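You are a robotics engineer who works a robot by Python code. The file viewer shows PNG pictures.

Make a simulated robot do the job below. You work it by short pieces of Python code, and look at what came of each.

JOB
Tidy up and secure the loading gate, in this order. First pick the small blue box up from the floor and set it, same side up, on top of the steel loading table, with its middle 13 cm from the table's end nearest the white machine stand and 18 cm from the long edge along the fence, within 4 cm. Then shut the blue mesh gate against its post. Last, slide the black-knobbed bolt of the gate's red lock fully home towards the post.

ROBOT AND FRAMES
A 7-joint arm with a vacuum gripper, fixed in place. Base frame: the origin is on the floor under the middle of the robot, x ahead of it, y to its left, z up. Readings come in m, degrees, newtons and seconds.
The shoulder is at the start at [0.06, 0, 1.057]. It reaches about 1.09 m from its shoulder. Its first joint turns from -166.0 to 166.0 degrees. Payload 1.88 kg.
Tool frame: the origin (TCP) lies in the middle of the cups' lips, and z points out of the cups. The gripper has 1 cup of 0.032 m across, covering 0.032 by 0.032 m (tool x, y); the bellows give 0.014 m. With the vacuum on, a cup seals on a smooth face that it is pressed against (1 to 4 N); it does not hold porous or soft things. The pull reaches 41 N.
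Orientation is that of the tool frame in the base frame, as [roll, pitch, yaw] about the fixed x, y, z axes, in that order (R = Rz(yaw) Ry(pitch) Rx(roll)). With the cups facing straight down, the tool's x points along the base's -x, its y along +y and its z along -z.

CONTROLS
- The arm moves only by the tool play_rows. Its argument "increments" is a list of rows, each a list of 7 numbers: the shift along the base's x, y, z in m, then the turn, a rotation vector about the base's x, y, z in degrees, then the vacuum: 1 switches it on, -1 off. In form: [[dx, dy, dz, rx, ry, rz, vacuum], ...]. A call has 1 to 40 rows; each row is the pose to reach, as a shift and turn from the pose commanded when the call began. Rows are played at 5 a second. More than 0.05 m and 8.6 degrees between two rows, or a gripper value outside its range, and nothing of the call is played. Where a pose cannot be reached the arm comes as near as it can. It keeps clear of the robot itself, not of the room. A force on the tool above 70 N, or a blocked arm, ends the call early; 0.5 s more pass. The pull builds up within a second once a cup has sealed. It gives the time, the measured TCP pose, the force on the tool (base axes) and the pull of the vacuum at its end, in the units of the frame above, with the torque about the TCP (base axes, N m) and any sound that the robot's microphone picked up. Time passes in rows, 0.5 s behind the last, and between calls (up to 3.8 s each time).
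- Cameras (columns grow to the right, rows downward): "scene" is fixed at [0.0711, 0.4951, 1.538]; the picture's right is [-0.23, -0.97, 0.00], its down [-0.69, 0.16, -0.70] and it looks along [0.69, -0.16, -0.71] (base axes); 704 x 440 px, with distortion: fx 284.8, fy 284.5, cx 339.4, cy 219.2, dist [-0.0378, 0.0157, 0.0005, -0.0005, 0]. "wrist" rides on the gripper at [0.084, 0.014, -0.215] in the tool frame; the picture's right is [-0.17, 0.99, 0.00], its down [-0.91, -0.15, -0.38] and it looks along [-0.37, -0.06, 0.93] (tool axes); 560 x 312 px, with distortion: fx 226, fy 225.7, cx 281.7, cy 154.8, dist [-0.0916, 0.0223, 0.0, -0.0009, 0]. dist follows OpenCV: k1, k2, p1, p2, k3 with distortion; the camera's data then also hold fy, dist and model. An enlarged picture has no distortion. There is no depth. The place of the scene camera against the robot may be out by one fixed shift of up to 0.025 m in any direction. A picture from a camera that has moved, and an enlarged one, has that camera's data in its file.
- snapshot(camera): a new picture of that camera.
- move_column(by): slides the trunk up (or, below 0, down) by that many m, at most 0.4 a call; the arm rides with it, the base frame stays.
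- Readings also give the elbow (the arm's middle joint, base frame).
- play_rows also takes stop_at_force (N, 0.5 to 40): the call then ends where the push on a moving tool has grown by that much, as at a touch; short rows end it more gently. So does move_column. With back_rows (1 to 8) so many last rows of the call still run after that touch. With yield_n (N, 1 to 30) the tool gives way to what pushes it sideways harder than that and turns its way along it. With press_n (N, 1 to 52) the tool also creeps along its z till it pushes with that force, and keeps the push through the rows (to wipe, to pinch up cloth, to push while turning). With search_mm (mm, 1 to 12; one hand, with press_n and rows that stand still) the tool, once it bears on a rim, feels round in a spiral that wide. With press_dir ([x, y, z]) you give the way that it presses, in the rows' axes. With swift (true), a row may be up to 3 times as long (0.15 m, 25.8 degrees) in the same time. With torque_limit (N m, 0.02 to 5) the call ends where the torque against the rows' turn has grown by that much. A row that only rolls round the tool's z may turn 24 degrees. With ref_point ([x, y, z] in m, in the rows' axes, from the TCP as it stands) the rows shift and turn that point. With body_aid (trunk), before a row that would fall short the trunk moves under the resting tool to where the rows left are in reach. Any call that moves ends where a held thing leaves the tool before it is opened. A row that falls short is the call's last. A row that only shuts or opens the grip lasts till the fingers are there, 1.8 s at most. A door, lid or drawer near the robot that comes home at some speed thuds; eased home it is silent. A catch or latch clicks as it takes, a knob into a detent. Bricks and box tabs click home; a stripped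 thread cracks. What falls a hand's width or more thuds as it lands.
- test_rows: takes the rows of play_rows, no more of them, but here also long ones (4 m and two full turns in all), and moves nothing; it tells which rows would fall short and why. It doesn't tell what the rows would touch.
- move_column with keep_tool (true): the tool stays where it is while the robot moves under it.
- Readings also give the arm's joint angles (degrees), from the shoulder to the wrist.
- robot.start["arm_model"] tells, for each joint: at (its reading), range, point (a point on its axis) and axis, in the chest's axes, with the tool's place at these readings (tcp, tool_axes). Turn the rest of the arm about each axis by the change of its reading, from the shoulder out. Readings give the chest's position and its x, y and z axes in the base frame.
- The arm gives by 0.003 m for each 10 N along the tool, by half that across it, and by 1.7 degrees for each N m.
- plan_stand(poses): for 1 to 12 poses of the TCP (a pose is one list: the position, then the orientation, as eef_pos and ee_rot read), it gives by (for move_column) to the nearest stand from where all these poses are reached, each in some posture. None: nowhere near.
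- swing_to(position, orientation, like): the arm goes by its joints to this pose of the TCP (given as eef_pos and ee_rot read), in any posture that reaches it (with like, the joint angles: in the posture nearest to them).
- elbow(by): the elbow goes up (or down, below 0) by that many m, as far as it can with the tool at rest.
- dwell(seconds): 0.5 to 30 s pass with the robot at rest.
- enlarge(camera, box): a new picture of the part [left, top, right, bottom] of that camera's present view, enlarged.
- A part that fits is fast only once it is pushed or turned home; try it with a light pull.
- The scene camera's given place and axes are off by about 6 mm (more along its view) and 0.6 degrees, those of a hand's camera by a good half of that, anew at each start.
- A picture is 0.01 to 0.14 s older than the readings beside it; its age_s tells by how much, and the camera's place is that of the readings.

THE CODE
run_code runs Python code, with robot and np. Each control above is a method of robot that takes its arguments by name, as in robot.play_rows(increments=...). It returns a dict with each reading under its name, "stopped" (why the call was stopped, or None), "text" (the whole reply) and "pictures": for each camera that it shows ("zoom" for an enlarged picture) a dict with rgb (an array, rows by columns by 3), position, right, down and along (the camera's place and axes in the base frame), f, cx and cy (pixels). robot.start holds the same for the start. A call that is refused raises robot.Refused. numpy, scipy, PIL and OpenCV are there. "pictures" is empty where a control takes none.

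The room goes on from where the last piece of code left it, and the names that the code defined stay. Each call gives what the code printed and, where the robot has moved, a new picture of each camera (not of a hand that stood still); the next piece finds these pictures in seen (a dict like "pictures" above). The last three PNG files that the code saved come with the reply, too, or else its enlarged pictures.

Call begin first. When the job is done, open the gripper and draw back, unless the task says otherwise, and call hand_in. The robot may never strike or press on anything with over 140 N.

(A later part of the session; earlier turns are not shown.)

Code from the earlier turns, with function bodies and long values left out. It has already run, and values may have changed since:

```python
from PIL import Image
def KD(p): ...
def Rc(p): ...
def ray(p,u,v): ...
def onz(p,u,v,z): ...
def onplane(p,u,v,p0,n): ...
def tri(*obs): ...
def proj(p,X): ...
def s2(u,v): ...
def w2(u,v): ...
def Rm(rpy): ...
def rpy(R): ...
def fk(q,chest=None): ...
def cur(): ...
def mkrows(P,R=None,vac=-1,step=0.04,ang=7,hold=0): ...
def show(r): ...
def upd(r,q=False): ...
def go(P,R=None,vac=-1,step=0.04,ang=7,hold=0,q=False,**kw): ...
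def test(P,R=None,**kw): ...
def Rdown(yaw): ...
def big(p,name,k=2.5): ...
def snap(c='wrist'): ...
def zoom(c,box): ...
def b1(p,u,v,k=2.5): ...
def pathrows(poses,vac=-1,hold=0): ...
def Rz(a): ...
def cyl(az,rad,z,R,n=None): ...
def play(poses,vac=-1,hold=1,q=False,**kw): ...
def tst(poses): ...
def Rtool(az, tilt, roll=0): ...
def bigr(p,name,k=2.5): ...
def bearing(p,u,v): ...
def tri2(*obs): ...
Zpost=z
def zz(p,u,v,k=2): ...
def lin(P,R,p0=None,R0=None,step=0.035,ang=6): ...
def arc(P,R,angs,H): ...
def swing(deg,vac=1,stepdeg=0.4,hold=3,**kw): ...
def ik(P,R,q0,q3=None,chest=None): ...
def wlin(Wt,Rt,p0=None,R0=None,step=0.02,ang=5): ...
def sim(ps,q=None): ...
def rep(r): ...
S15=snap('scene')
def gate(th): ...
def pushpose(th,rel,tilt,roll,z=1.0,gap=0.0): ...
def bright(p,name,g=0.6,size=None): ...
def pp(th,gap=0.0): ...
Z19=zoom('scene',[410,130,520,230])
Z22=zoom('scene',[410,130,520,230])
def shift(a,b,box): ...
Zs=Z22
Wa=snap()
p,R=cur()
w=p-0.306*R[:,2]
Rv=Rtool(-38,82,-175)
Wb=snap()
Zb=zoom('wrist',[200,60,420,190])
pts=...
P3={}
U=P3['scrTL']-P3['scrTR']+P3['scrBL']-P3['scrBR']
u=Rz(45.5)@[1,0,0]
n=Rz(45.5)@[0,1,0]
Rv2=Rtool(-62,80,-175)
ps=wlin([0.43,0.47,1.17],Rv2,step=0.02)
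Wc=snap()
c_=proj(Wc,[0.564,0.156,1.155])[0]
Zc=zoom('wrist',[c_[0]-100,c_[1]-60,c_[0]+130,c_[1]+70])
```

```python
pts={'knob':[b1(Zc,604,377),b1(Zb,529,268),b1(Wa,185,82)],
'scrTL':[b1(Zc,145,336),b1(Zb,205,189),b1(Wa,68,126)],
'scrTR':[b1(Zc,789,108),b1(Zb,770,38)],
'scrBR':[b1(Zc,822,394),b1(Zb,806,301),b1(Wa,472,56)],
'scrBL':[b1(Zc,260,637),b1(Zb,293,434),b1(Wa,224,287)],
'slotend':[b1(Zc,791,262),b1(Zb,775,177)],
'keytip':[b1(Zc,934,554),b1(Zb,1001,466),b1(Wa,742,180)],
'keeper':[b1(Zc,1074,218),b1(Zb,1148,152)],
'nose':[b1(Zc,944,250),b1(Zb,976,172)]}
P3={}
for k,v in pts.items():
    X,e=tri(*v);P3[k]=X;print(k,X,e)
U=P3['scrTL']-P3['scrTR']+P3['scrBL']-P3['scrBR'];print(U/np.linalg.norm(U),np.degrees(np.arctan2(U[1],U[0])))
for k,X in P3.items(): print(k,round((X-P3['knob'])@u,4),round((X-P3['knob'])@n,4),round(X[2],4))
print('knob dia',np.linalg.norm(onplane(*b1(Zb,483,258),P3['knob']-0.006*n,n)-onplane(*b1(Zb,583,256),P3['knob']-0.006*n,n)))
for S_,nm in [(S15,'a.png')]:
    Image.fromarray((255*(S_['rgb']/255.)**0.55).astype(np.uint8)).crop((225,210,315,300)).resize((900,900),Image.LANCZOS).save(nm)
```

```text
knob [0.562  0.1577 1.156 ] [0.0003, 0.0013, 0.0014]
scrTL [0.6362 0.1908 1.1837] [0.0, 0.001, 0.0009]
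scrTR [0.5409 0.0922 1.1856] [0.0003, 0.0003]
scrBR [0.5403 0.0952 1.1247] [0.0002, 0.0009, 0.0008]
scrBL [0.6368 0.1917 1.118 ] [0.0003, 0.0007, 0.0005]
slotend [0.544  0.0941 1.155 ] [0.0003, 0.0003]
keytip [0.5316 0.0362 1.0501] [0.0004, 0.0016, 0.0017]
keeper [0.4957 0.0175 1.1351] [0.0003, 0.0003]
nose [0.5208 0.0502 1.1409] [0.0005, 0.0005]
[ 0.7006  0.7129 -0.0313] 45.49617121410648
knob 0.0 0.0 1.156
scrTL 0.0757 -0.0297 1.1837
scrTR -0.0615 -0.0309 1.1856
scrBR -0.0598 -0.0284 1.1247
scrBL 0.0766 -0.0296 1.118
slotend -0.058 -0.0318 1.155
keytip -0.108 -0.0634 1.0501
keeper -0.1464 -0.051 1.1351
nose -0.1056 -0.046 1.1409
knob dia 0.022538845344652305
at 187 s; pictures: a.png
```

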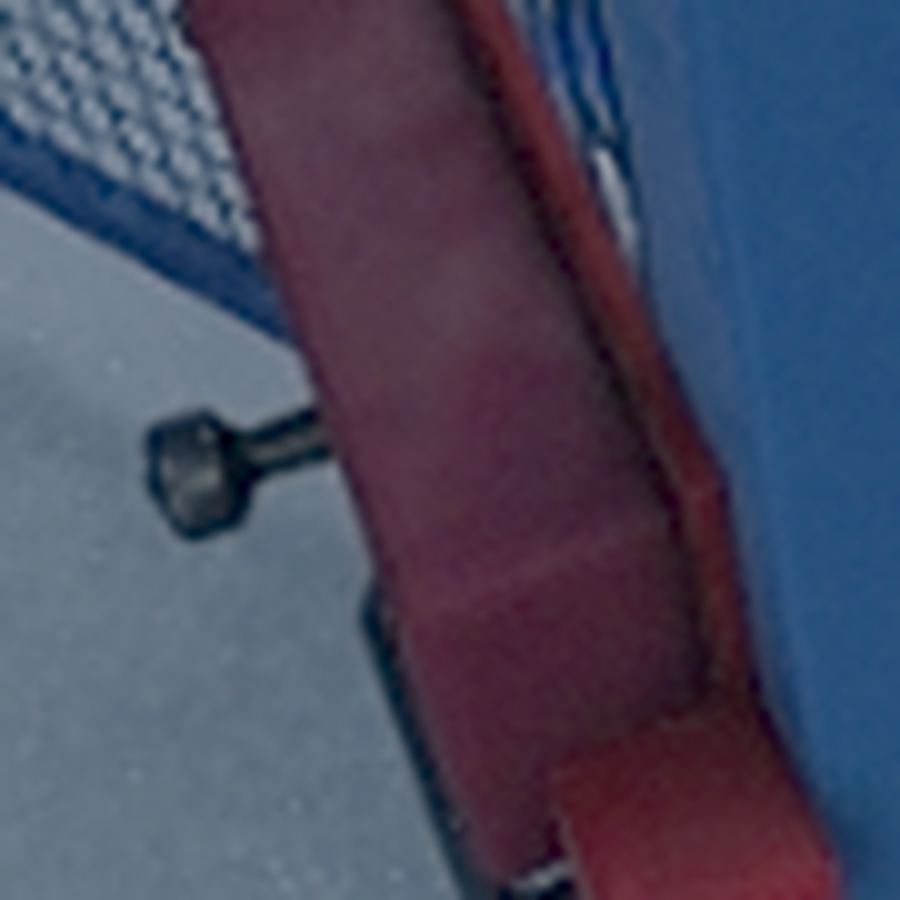

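```python
K=P3['knob'].copy();K[2]=1.1555
Rk=Rtool(-44.5,90,-175)
P0=K+0.04*u+0.025*n
ps=lin(P0,Rk,step=0.012,ang=3)
ps2=lin(K+0.04*u-0.034*n,Rk,*ps[-1]);ps2+=lin(K-0.04*u-0.034*n,Rk,*ps2[-1])
tst(ps+ps2)
r=play(ps,hold=3)
p,R=cur();print('rel',(p-K)@u,(p-K)@n,p[2]-K[2],R[:,2])
Wd=snap();Zd=zoom('wrist',[200,90,420,215]);bright(Zd,'a.png');print(proj(Zd,K)*2.5)
```

```text
every row is in reach
{'stopped': None, 'clock': 189.4, 'eef_pos': [0.5733, 0.2055, 1.1555], 'ee_rot': [-92.6, -84.7, -131.8], 'contact_force': [-0.3, 0.0, -0.4], 'moment': [0.02, -0.02, -0.02], 'pull': 0.2, 'joint angles': [-54.9, 23.2, 20.6, 98.1, -122.0, 117.5, -71.9], 'elbow': [0.2011, 0.1987, 1.4344], 'trunk travel left (down, up)': [-0.58, 0.01]}
['mean force: [0.12, 0.33, -0.28]', "joints allow a turn about the tool's z of: [250.0, -100.0]", 'stops so far: 4']
rel 0.041990885599394116 0.025415264896218814 0.0 [ 0.7146 -0.6995 -0.0042]
[[729.1404 291.6309]]
at 189 s; pictures: scene, wrist, a.png
```

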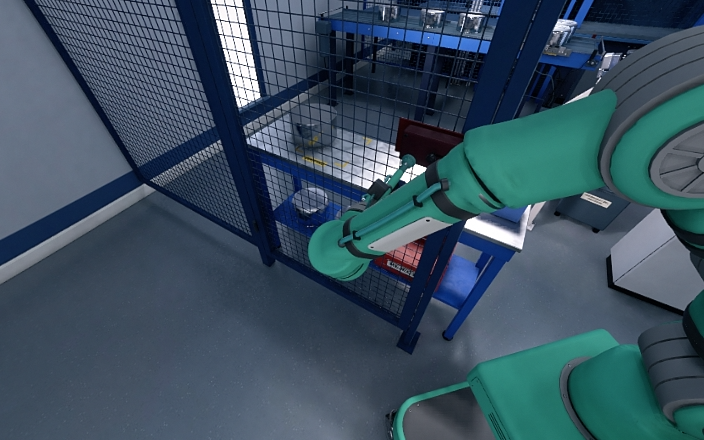

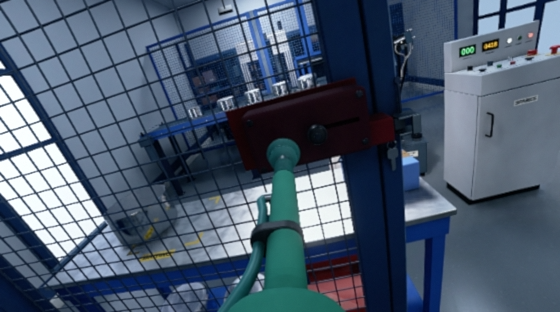

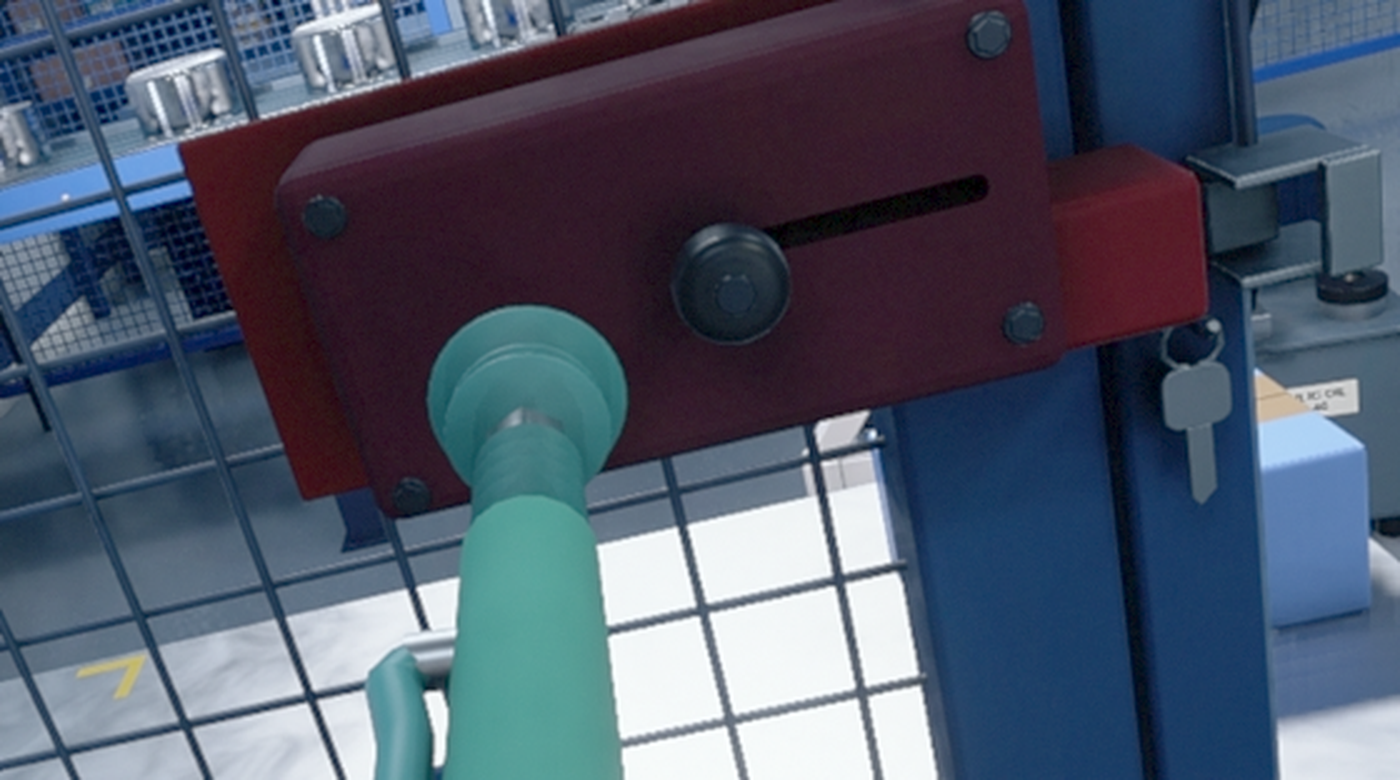

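```python
def rel(r):
    p,R=cur();F=np.array(r.get('mean force',r['contact_force']))
    print('u,n,z',np.round([(p-K)@u,(p-K)@n,p[2]-K[2]],4),'F u,n,z',np.round([F@u,F@n,F[2]],1),'M',r['moment'],r['stopped'],[l for l in r['text'].split('\n') if 'sound' in l or 'hear' in l or 'click' in l or 'thud' in l])
    return F
r=go(K+0.037*u-0.018*n,Rk,step=0.008,hold=2,q=True,stop_at_force=4);rel(r)
if not r['stopped']:
    p,R=cur()
    r=go(p-0.022*n,None,step=0.0015,q=True,stop_at_force=2.5);rel(r)
r=upd(robot.dwell(seconds=0.6),True);rel(r)
Zd=zoom('wrist',[200,90,420,215]);bright(Zd,'a.png')
```

```text
u,n,z [ 0.0355 -0.0192  0.0008] F u,n,z [-0.1 -0.1  0.1] M [0.01, 0.0, -0.01] None []
u,n,z [ 0.0361 -0.0397  0.0014] F u,n,z [-0.8  2.6  1. ] M [-0.01, -0.05, 0.0] None []
u,n,z [ 0.0361 -0.0398  0.0014] F u,n,z [ 0.1  2.8 -0.6] M [0.02, 0.01, -0.01] None []
at 196 s; pictures: scene, wrist, a.png
```

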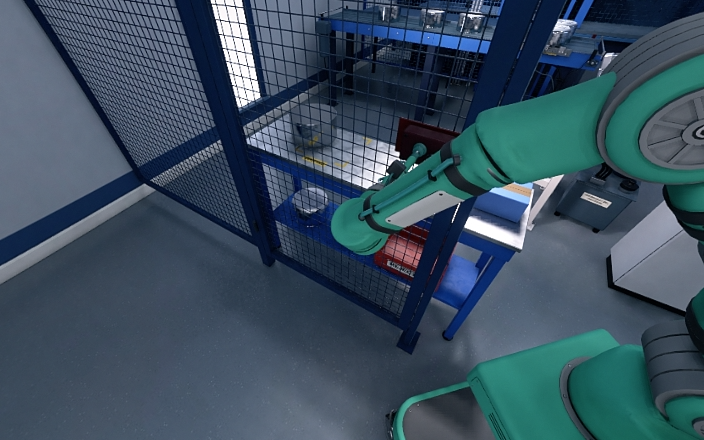

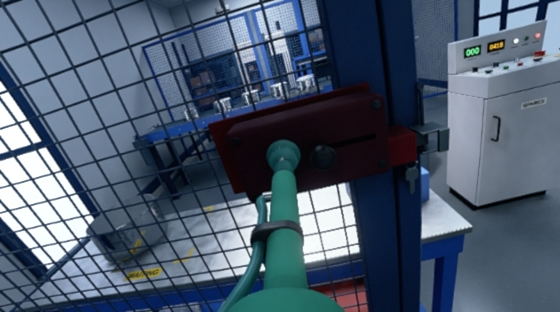

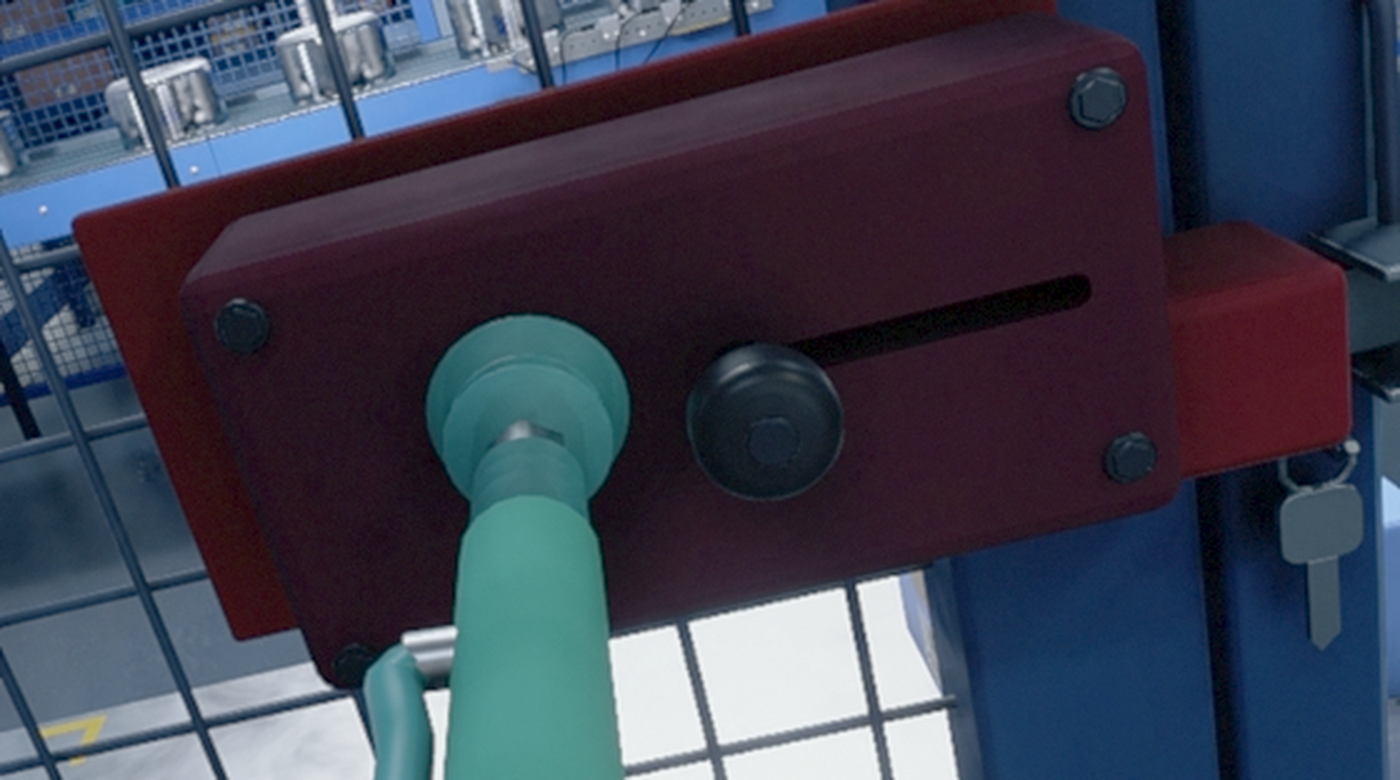

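```python
def slide(du,dn=0,dz=0,step=0.0015,hold=3,**kw):
    k=int(np.ceil(max(abs(du),abs(dn),abs(dz))/step));d=du*u+dn*n+np.array([0,0,dz])
    rows=[list(map(float,d*i/k))+[0,0,0,-1] for i in range(1,k+1)]
    r=upd(robot.play_rows(increments=rows+[rows[-1]]*hold,**kw),True);return r,rel(r)
r,F=slide(-0.006,0.0015,-0.001)
for i in range(3):
    r,F=slide(-0.01,stop_at_force=20)
    if r['stopped'] or F@u>20: break
Zd=zoom('wrist',[200,90,420,215]);bright(Zd,'a.png')
```

```text
u,n,z [ 0.0312 -0.0371  0.0008] F u,n,z [ 0.9  2.  -0. ] M [-0.04, 0.01, -0.01] None []
u,n,z [ 0.0213 -0.0385  0.0008] F u,n,z [2.5 2.6 0.6] M [0.0, 0.01, -0.02] None []
u,n,z [ 0.0101 -0.0372 -0.001 ] F u,n,z [ 3.6  2.8 -0.4] M [0.03, -0.02, -0.03] None []
u,n,z [ 0.0018 -0.0375 -0.0003] F u,n,z [4.2 2.7 0.1] M [0.01, 0.01, -0.06] None []
at 204 s; pictures: scene, wrist, a.png
```

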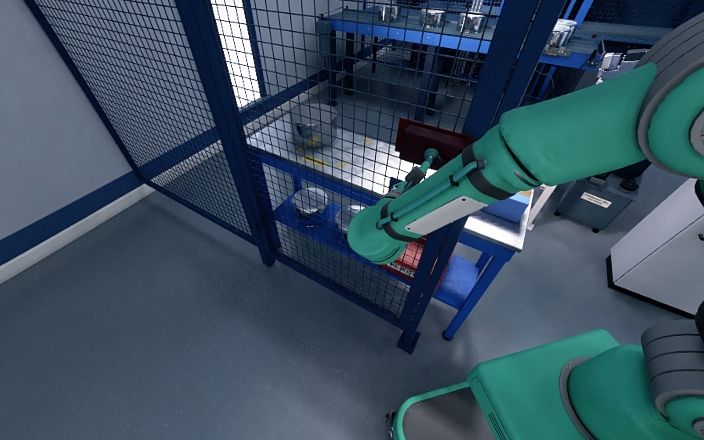

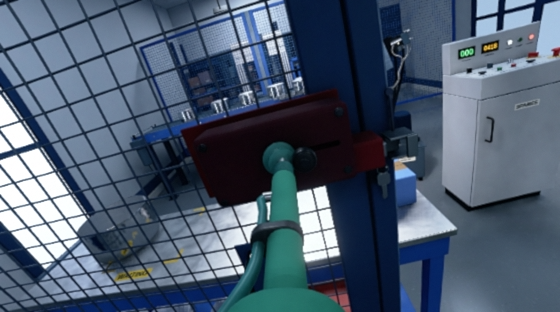

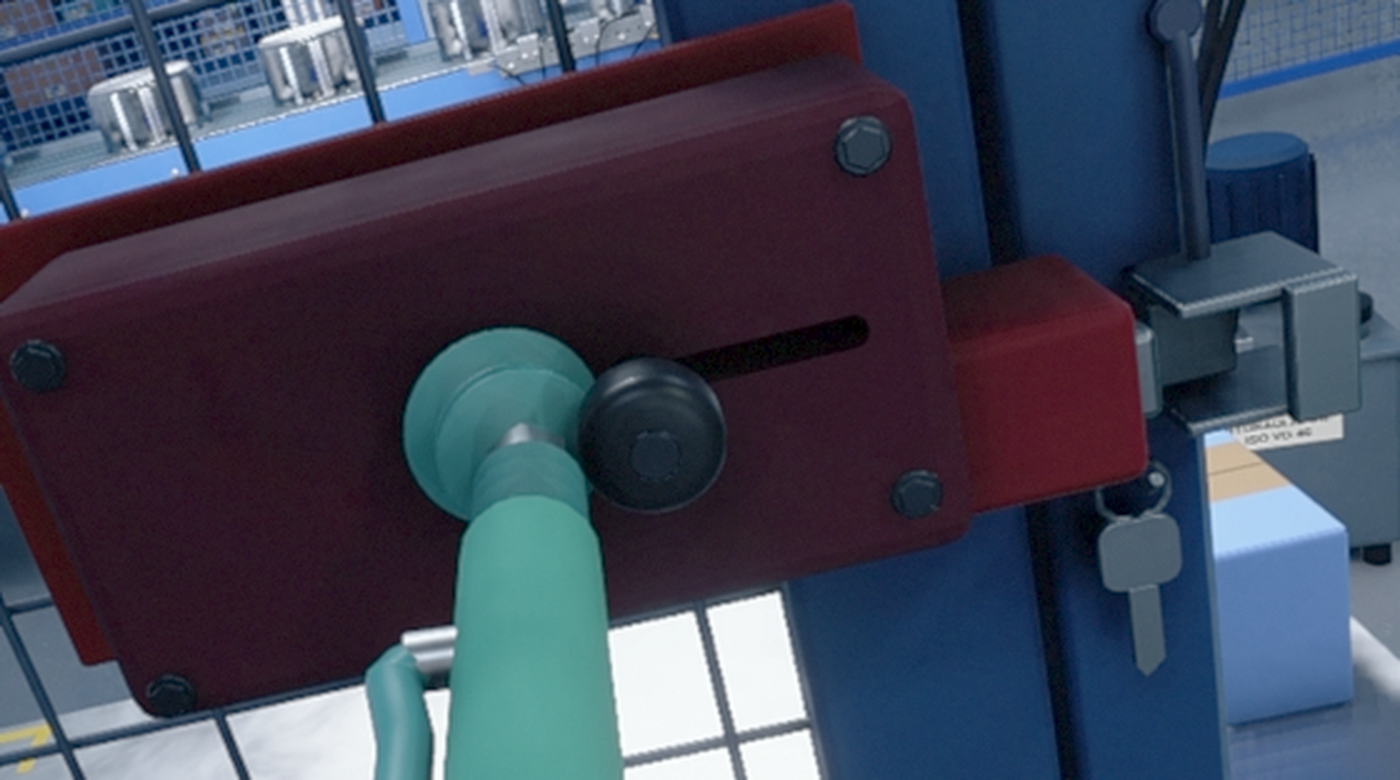

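```python
for i in range(6):
    r,F=slide(-0.01,stop_at_force=9)
    if r['stopped'] or F@u>12: break
print(r['text'])
r=upd(robot.dwell(seconds=0.6),True);rel(r)
Ze=zoom('wrist',[220,100,400,200]);bright(Ze,'a.png')
```

```text
u,n,z [-0.0077 -0.0376 -0.0003] F u,n,z [ 4.1  2.8 -0.3] M [0.0, 0.01, -0.08] None []
u,n,z [-0.0192 -0.0372 -0.0002] F u,n,z [ 3.5  2.5 -0.1] M [-0.01, -0.02, -0.04] None []
u,n,z [-0.0286 -0.038  -0.0005] F u,n,z [ 3.5  2.9 -1. ] M [0.01, -0.01, -0.09] None []
u,n,z [-0.0315 -0.0373  0.0004] F u,n,z [ 3.4  2.4 -1. ] M [0.01, 0.03, -0.06] stopped in row 7: the force on the tool changed by as much as was asked; the commanded pose now lies on the row's line, as far along as the tool got []
clock: 212.5
eef_pos: [0.5665, 0.1091, 1.1559]
ee_rot: [-92.2, -84.9, -132.7]
contact_force: [0.7, 4.1, -1.0]
moment: [0.01, 0.03, -0.06]
pull: 0.1
joint angles: [-48.2, 13.3, 24.7, 110.3, -123.5, 111.5, -62.8]
elbow: [0.192, 0.1458, 1.4634]
joints allow a turn about the tool's z of: [250.0, -110.0]
trunk travel left (down, up): [-0.58, 0.01]
chest position: [0.0006, 0.0025, 1.1366]
chest axes: [[1.0, -0.0001, -0.0003], [0.0001, 1.0, -0.0014], [0.0003, 0.0014, 1.0]]
stops so far: 4
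stopped in row 7: the force on the tool changed by as much as was asked; the commanded pose now lies on the row's line, as far along as the tool got
u,n,z [-0.0315 -0.0379  0.0004] F u,n,z [ 4.2  2.5 -0.5] M [0.0, -0.01, -0.09] None []
at 213 s; pictures: scene, wrist, a.png
```

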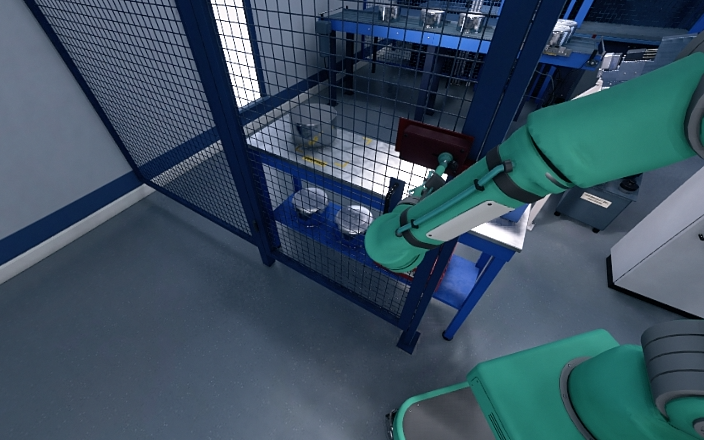

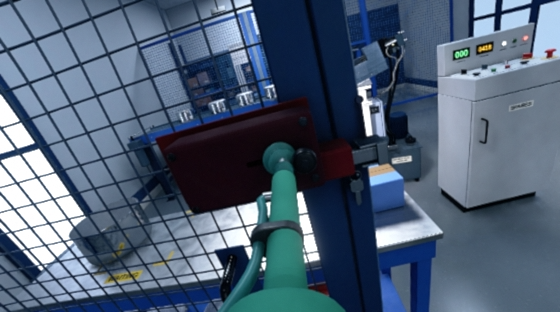

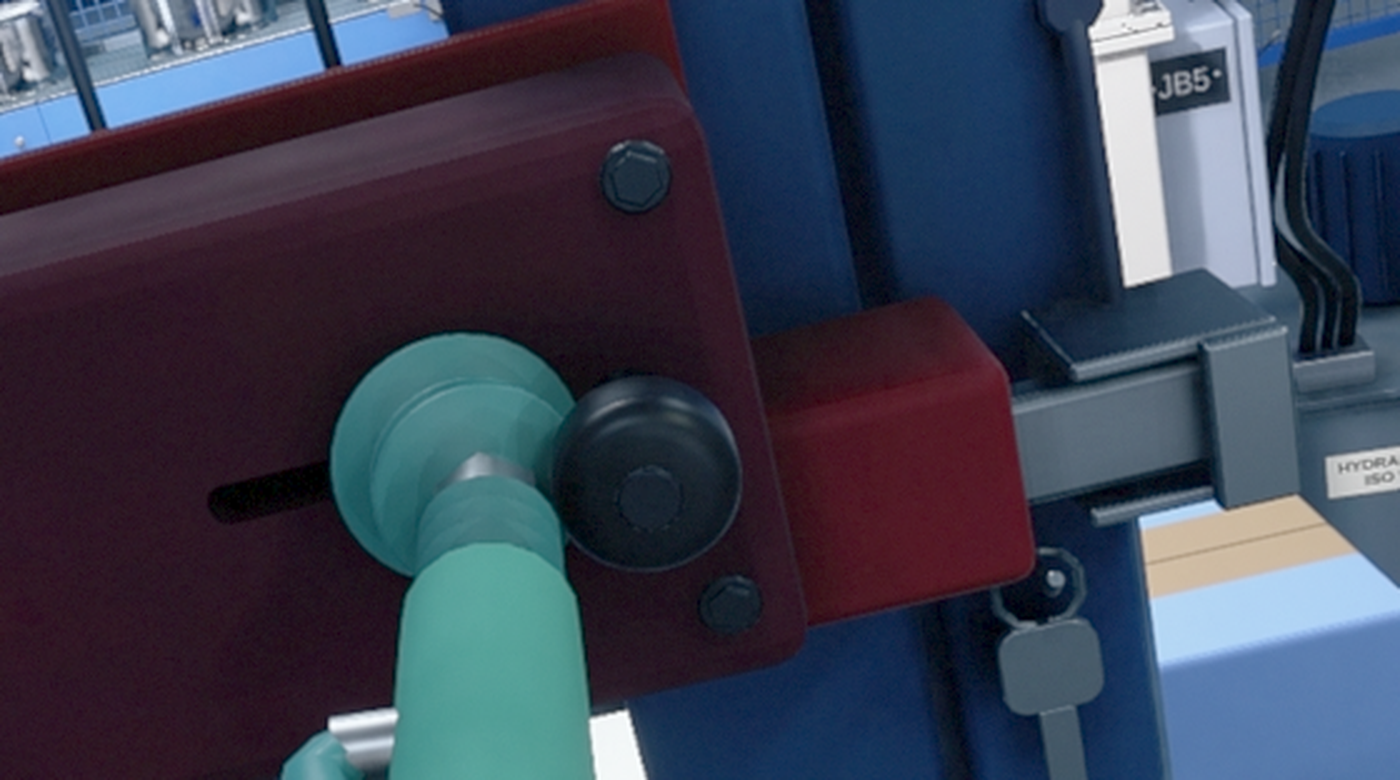

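```python
for i in range(6):
    r,F=slide(-0.001,hold=4)
    if r['stopped'] or F@u>13: break
Zf=zoom('wrist',[220,100,400,200]);bright(Zf,'a.png')
```

```text
u,n,z [-0.0315 -0.0379  0.0004] F u,n,z [ 4.7  3.2 -0.4] M [-0.01, 0.0, -0.08] None []
u,n,z [-0.0315 -0.0376  0.0005] F u,n,z [ 7.7  2.7 -0.6] M [0.04, 0.01, -0.08] None []
u,n,z [-0.0316 -0.0377  0.0005] F u,n,z [10.1  3.1 -0.7] M [-0.01, -0.02, -0.09] None []
u,n,z [-0.0324 -0.0383  0.0008] F u,n,z [11.8  3.  -0.9] M [-0.02, -0.02, -0.15] None []
u,n,z [-0.0325 -0.0383  0.0008] F u,n,z [14.5  3.  -0.9] M [-0.01, -0.04, -0.13] None []
at 219 s; pictures: scene, wrist, a.png
```

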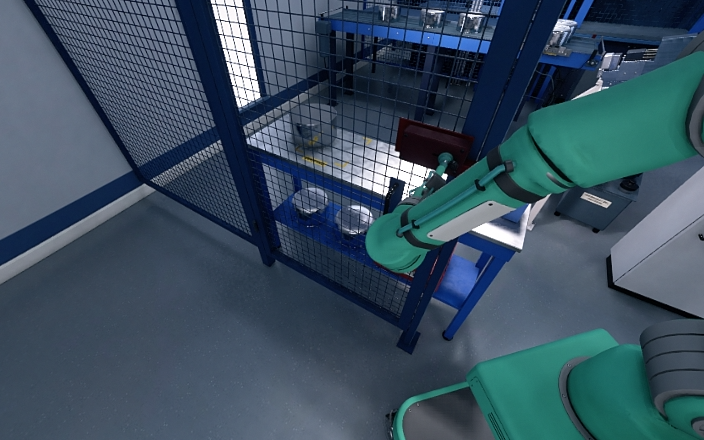

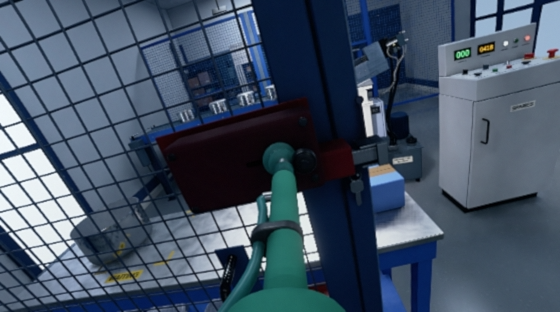

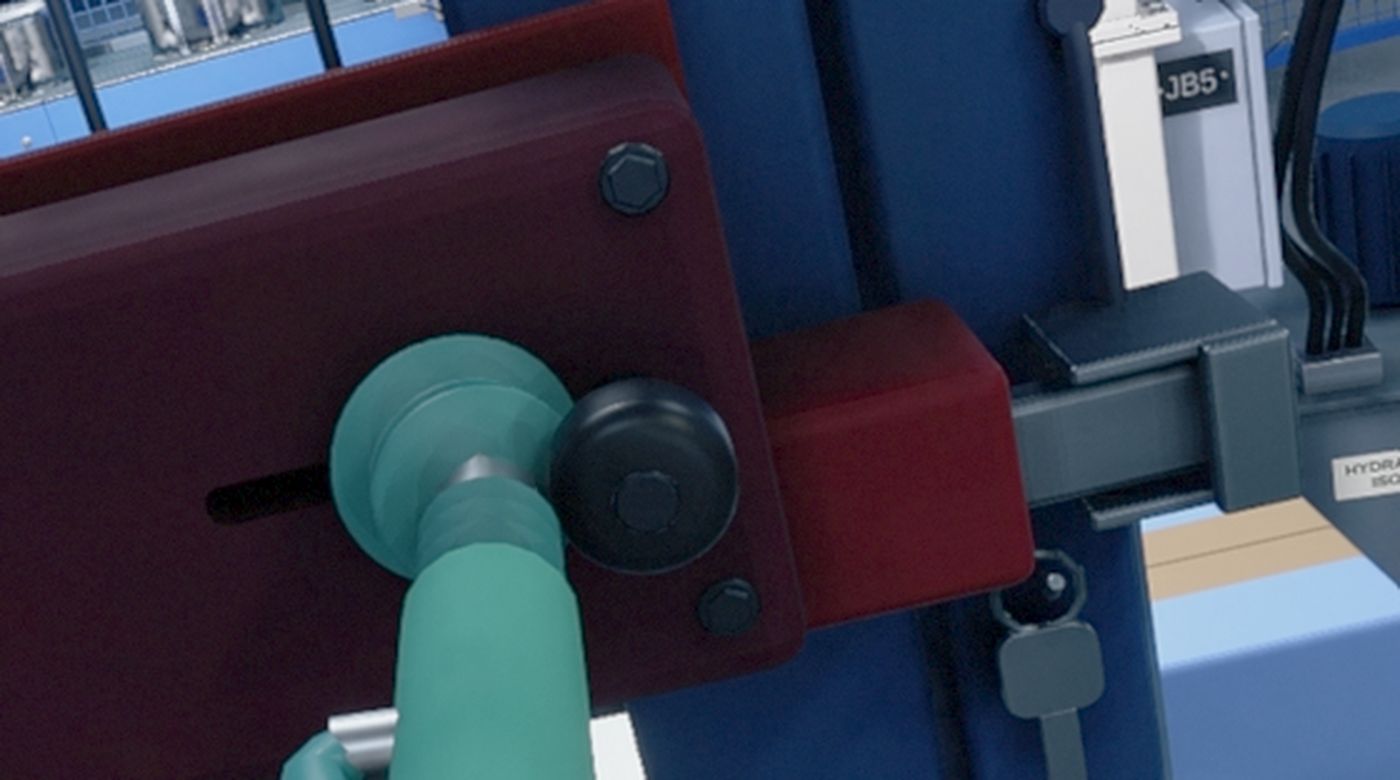

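```python
r,F=slide(0.012,0.003,hold=1)
r,F=slide(0.016,0.005,hold=2,step=0.003)
r,F=slide(0,0.07,hold=1,step=0.005,stop_at_force=5)
ps=wlin([0.27,0.40,1.17],Rv,step=0.015);tst(ps)
r=play(ps,hold=2)
Zg=zoom('wrist',[200,60,420,190]);bright(Zg,'a.png')
Zh=zoom('scene',[410,130,520,230]);bright(Zh,'b.png')
print(shift(Z22,Zh,(30,0,180,80)))
```

```text
u,n,z [-0.027  -0.0348 -0.001 ] F u,n,z [-0.8  0.3 -0.1] M [0.0, 0.02, -0.04] None []
u,n,z [-0.01   -0.0308 -0.0004] F u,n,z [-0.1  0.  -0.4] M [0.02, 0.02, -0.01] None []
u,n,z [-0.0102  0.0409  0.0004] F u,n,z [-0.1 -0.3 -0.4] M [0.01, 0.01, 0.01] None []
every row is in reach
{'stopped': None, 'clock': 226.8, 'eef_pos': [0.5107, 0.2123, 1.127], 'ee_rot': [-147.2, -80.9, -71.1], 'contact_force': [-0.5, 0.8, 0.1], 'moment': [0.03, 0.0, -0.01], 'pull': 0.0, 'joint angles': [-62.1, 14.0, 24.0, 107.4, -112.1, 108.5, -63.7], 'elbow': [0.154, 0.1775, 1.4611], 'trunk travel left (down, up)': [-0.58, 0.01]}
['mean force: [0.09, 0.56, -0.44]', "joints allow a turn about the tool's z of: [250.0, -110.0]", 'stops so far: 4']
((0.012125888900428095, -0.017421576444959896), 0.8703408079147339)
at 227 s; pictures: scene, wrist, a.png, b.png
```

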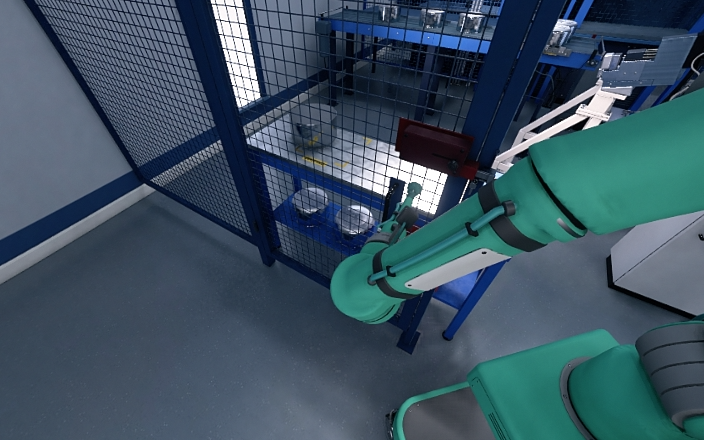

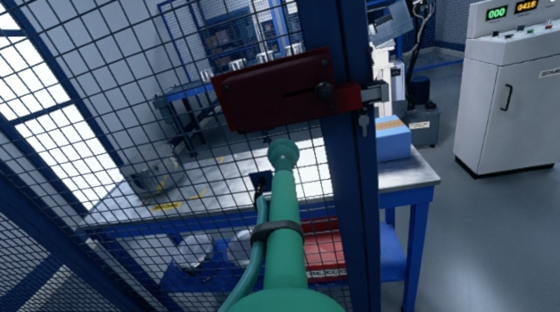

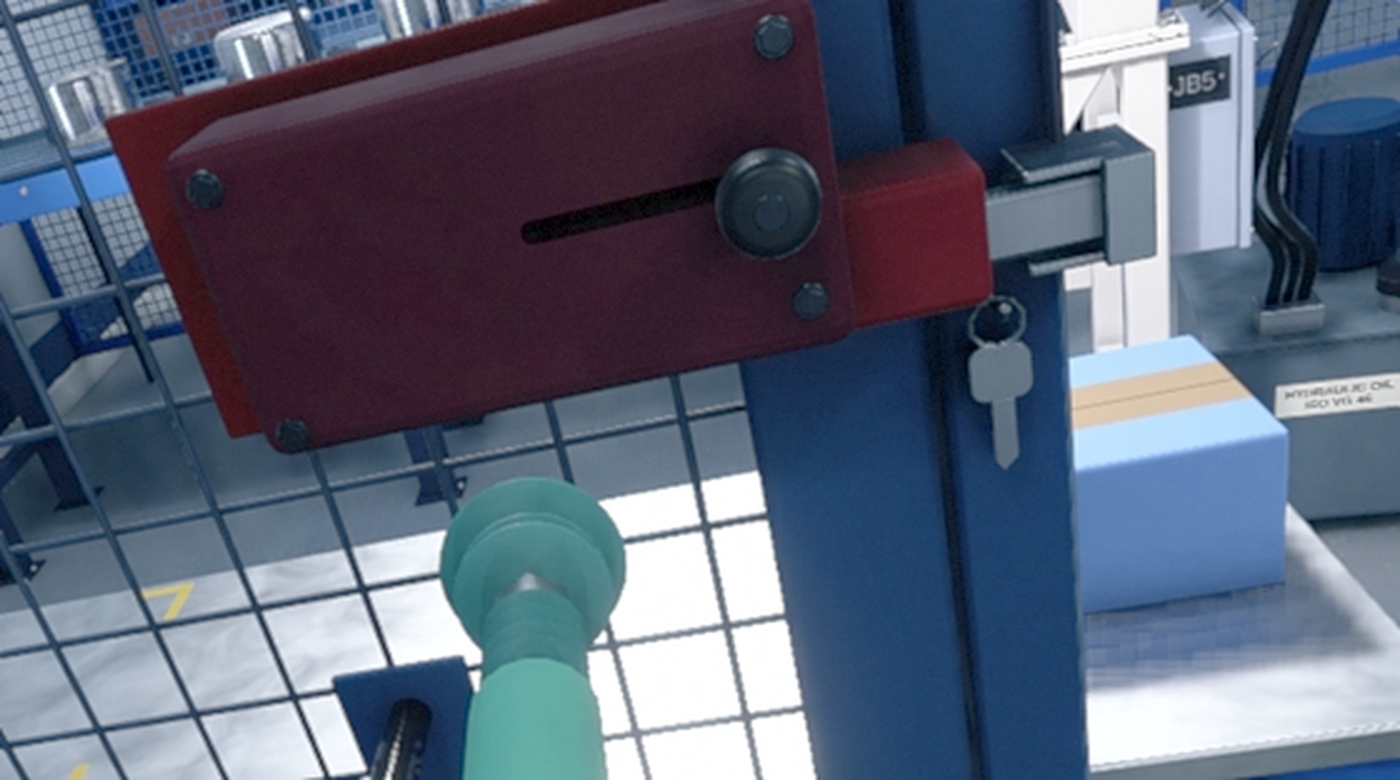

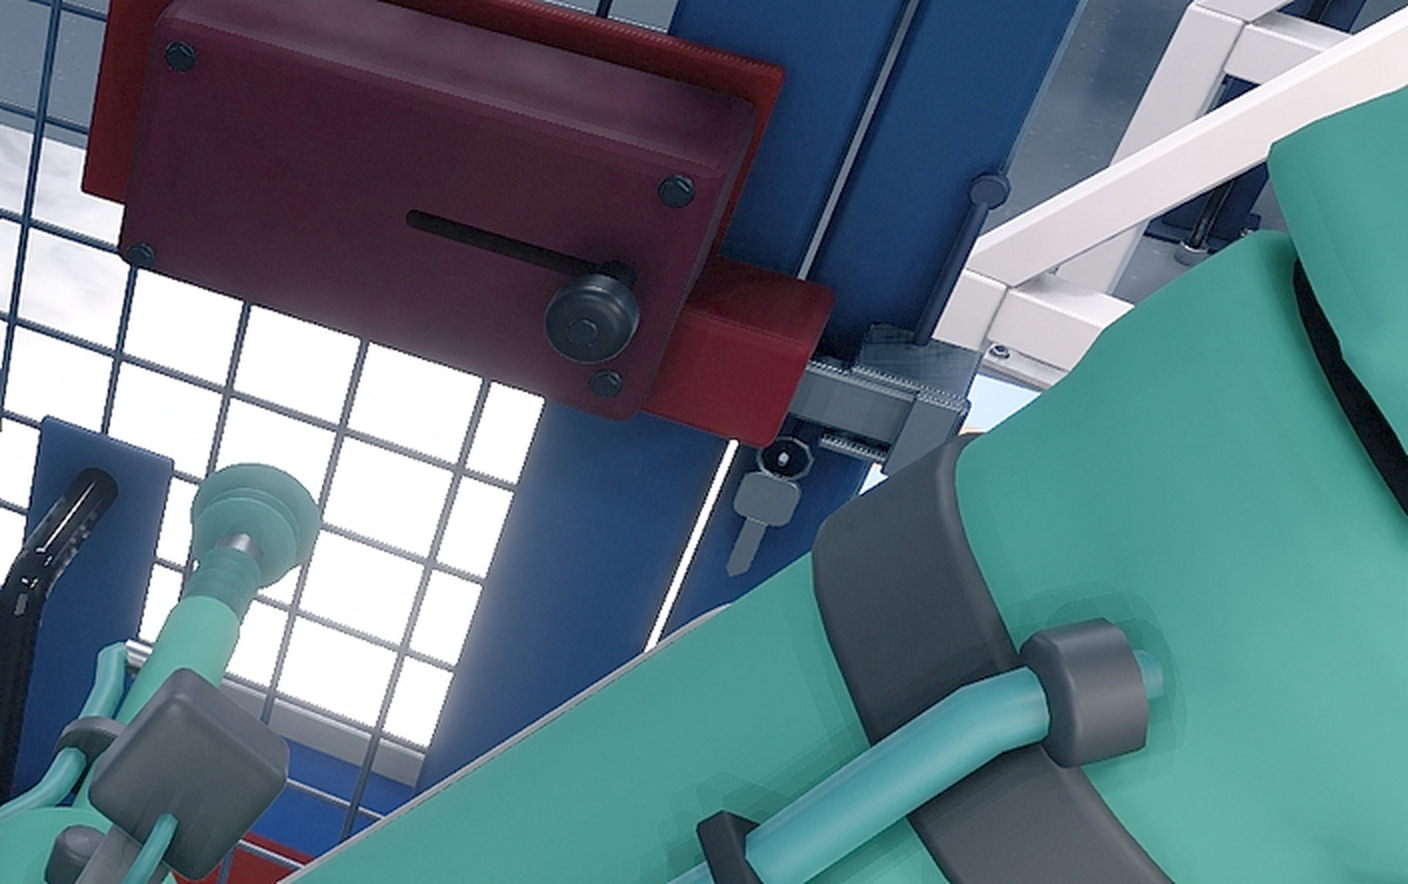

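```python
Xk=onplane(*b1(Zg,770,213),K,n);print('knob travel',(Xk-K)@u)
ps=wlin([0.12,0.42,1.3],Rtool(-35,35,-160),step=0.025)
ps+=wlin([0.02,0.38,1.42],Rtool(-35,0,-140),*ps[-1],step=0.025)
t=robot.test_rows(increments=pathrows(ps))['text'];print(t)
if t.startswith('every'): r=play(ps,hold=2)
r=upd(robot.dwell(seconds=3),True)
Sf=snap('scene');big(Sf,'a.png',2)
Zi=zoom('scene',[380,110,560,260]);bright(Zi,'b.png',0.75)
```

```text
knob travel -0.05231997628488972
every row is in reach
{'stopped': None, 'clock': 231.7, 'eef_pos': [0.0194, 0.38, 1.1132], 'ee_rot': [-179.8, 0.3, -74.9], 'contact_force': [0.2, 0.6, 0.5], 'moment': [0.01, -0.01, 0.0], 'pull': 0.1, 'joint angles': [-96.0, -13.9, 18.8, 106.5, -23.0, 80.6, -32.0], 'elbow': [0.0609, 0.0054, 1.5227], 'trunk travel left (down, up)': [-0.58, 0.01]}
['mean force: [-0.31, -0.13, 0.07]', "joints allow a turn about the tool's z of: [200.0, -140.0]", 'stops so far: 4']
at 235 s; pictures: scene, wrist, a.png, b.png
```

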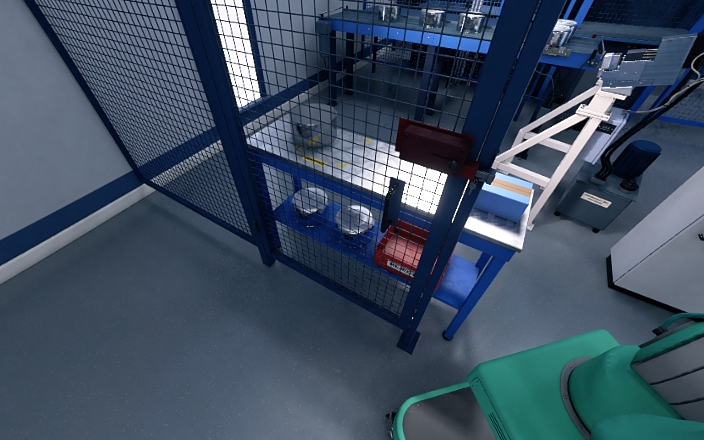

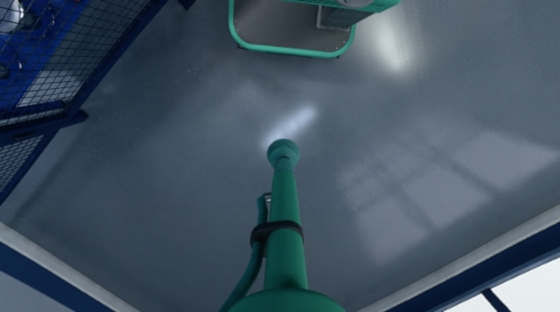

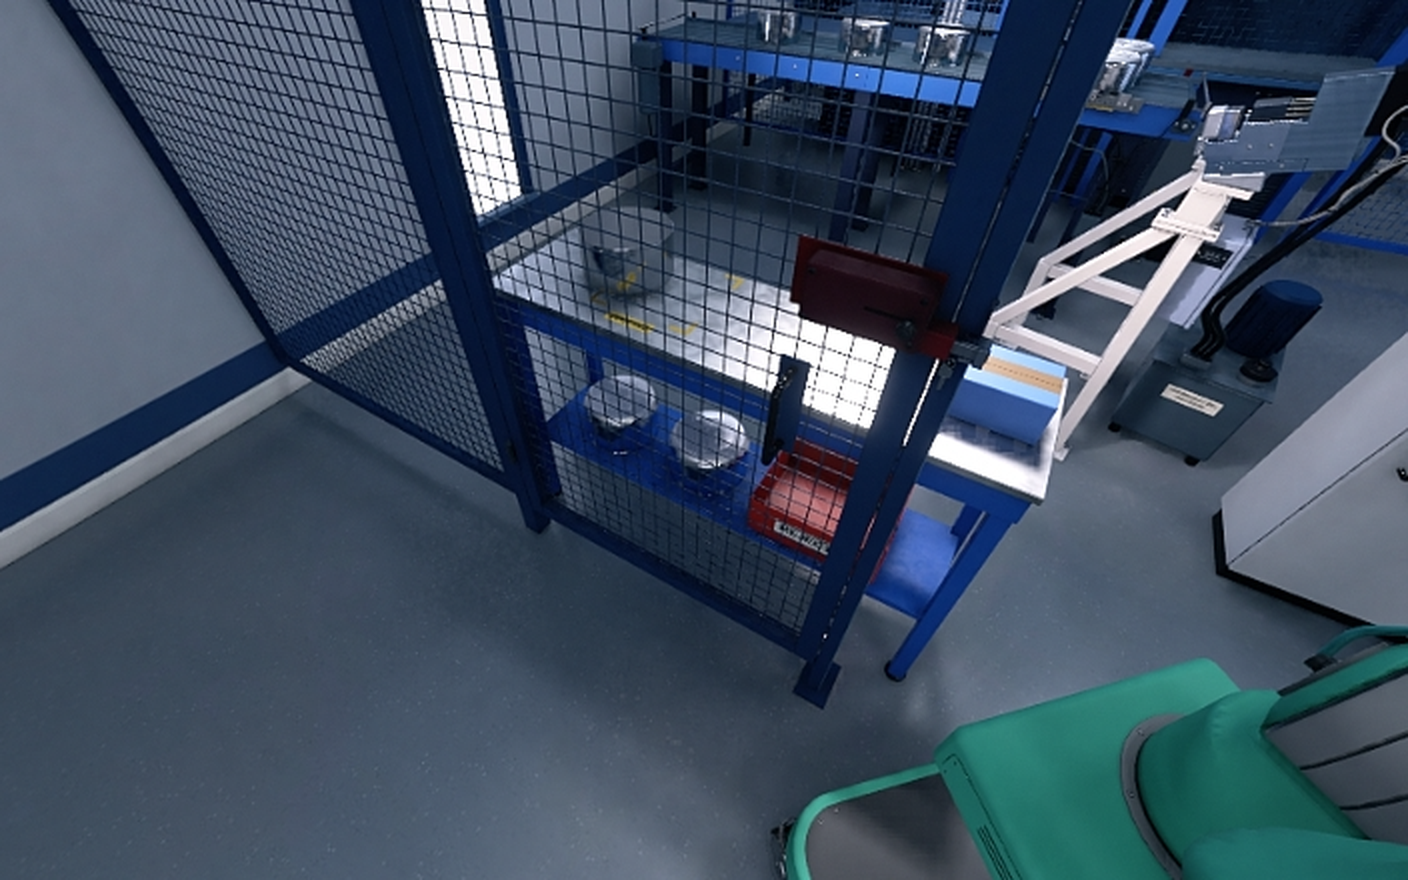

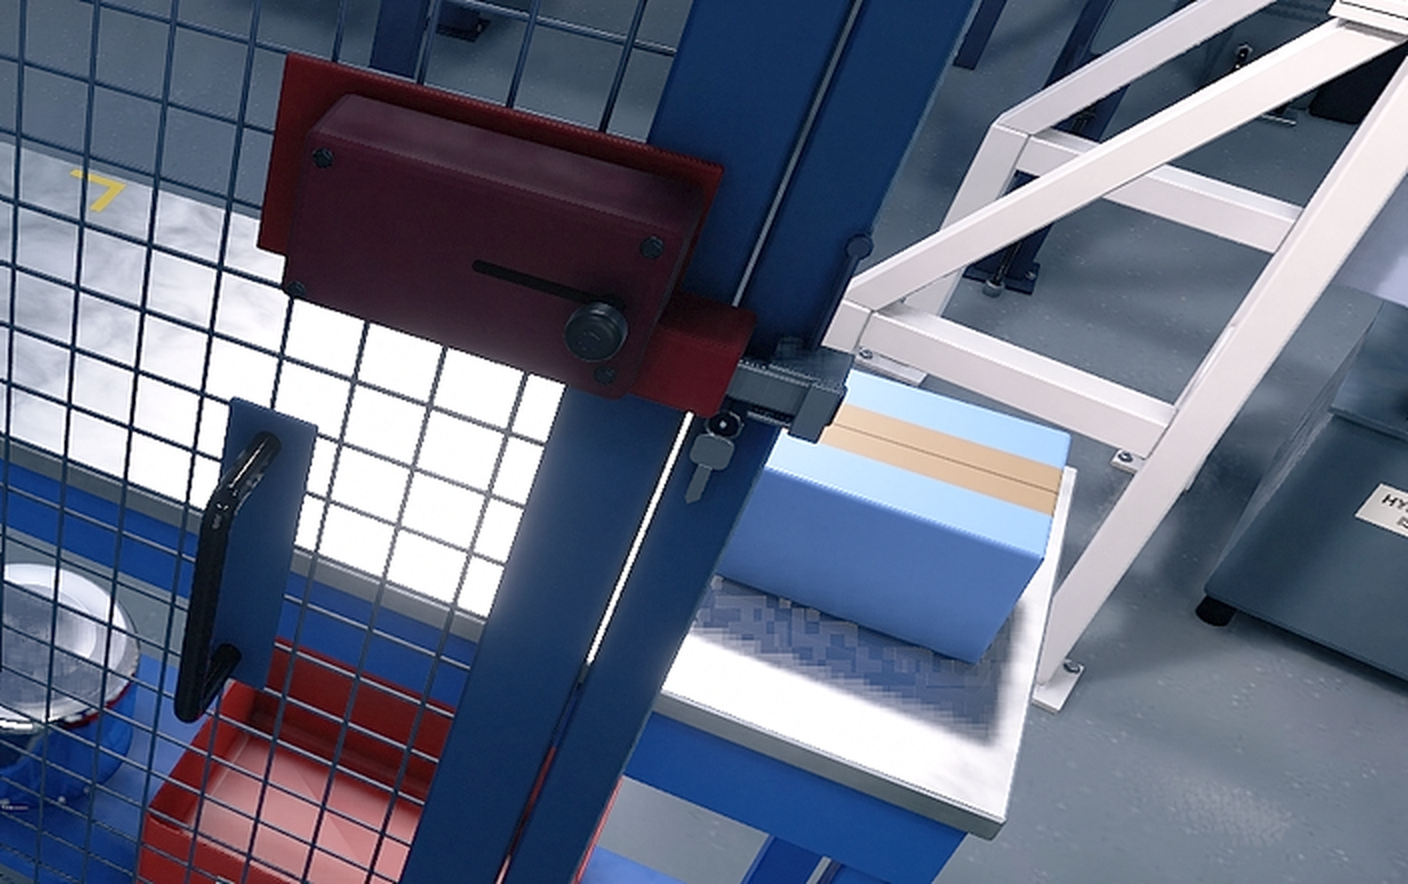

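Request:
hand_in()

```text
Handed in.
```

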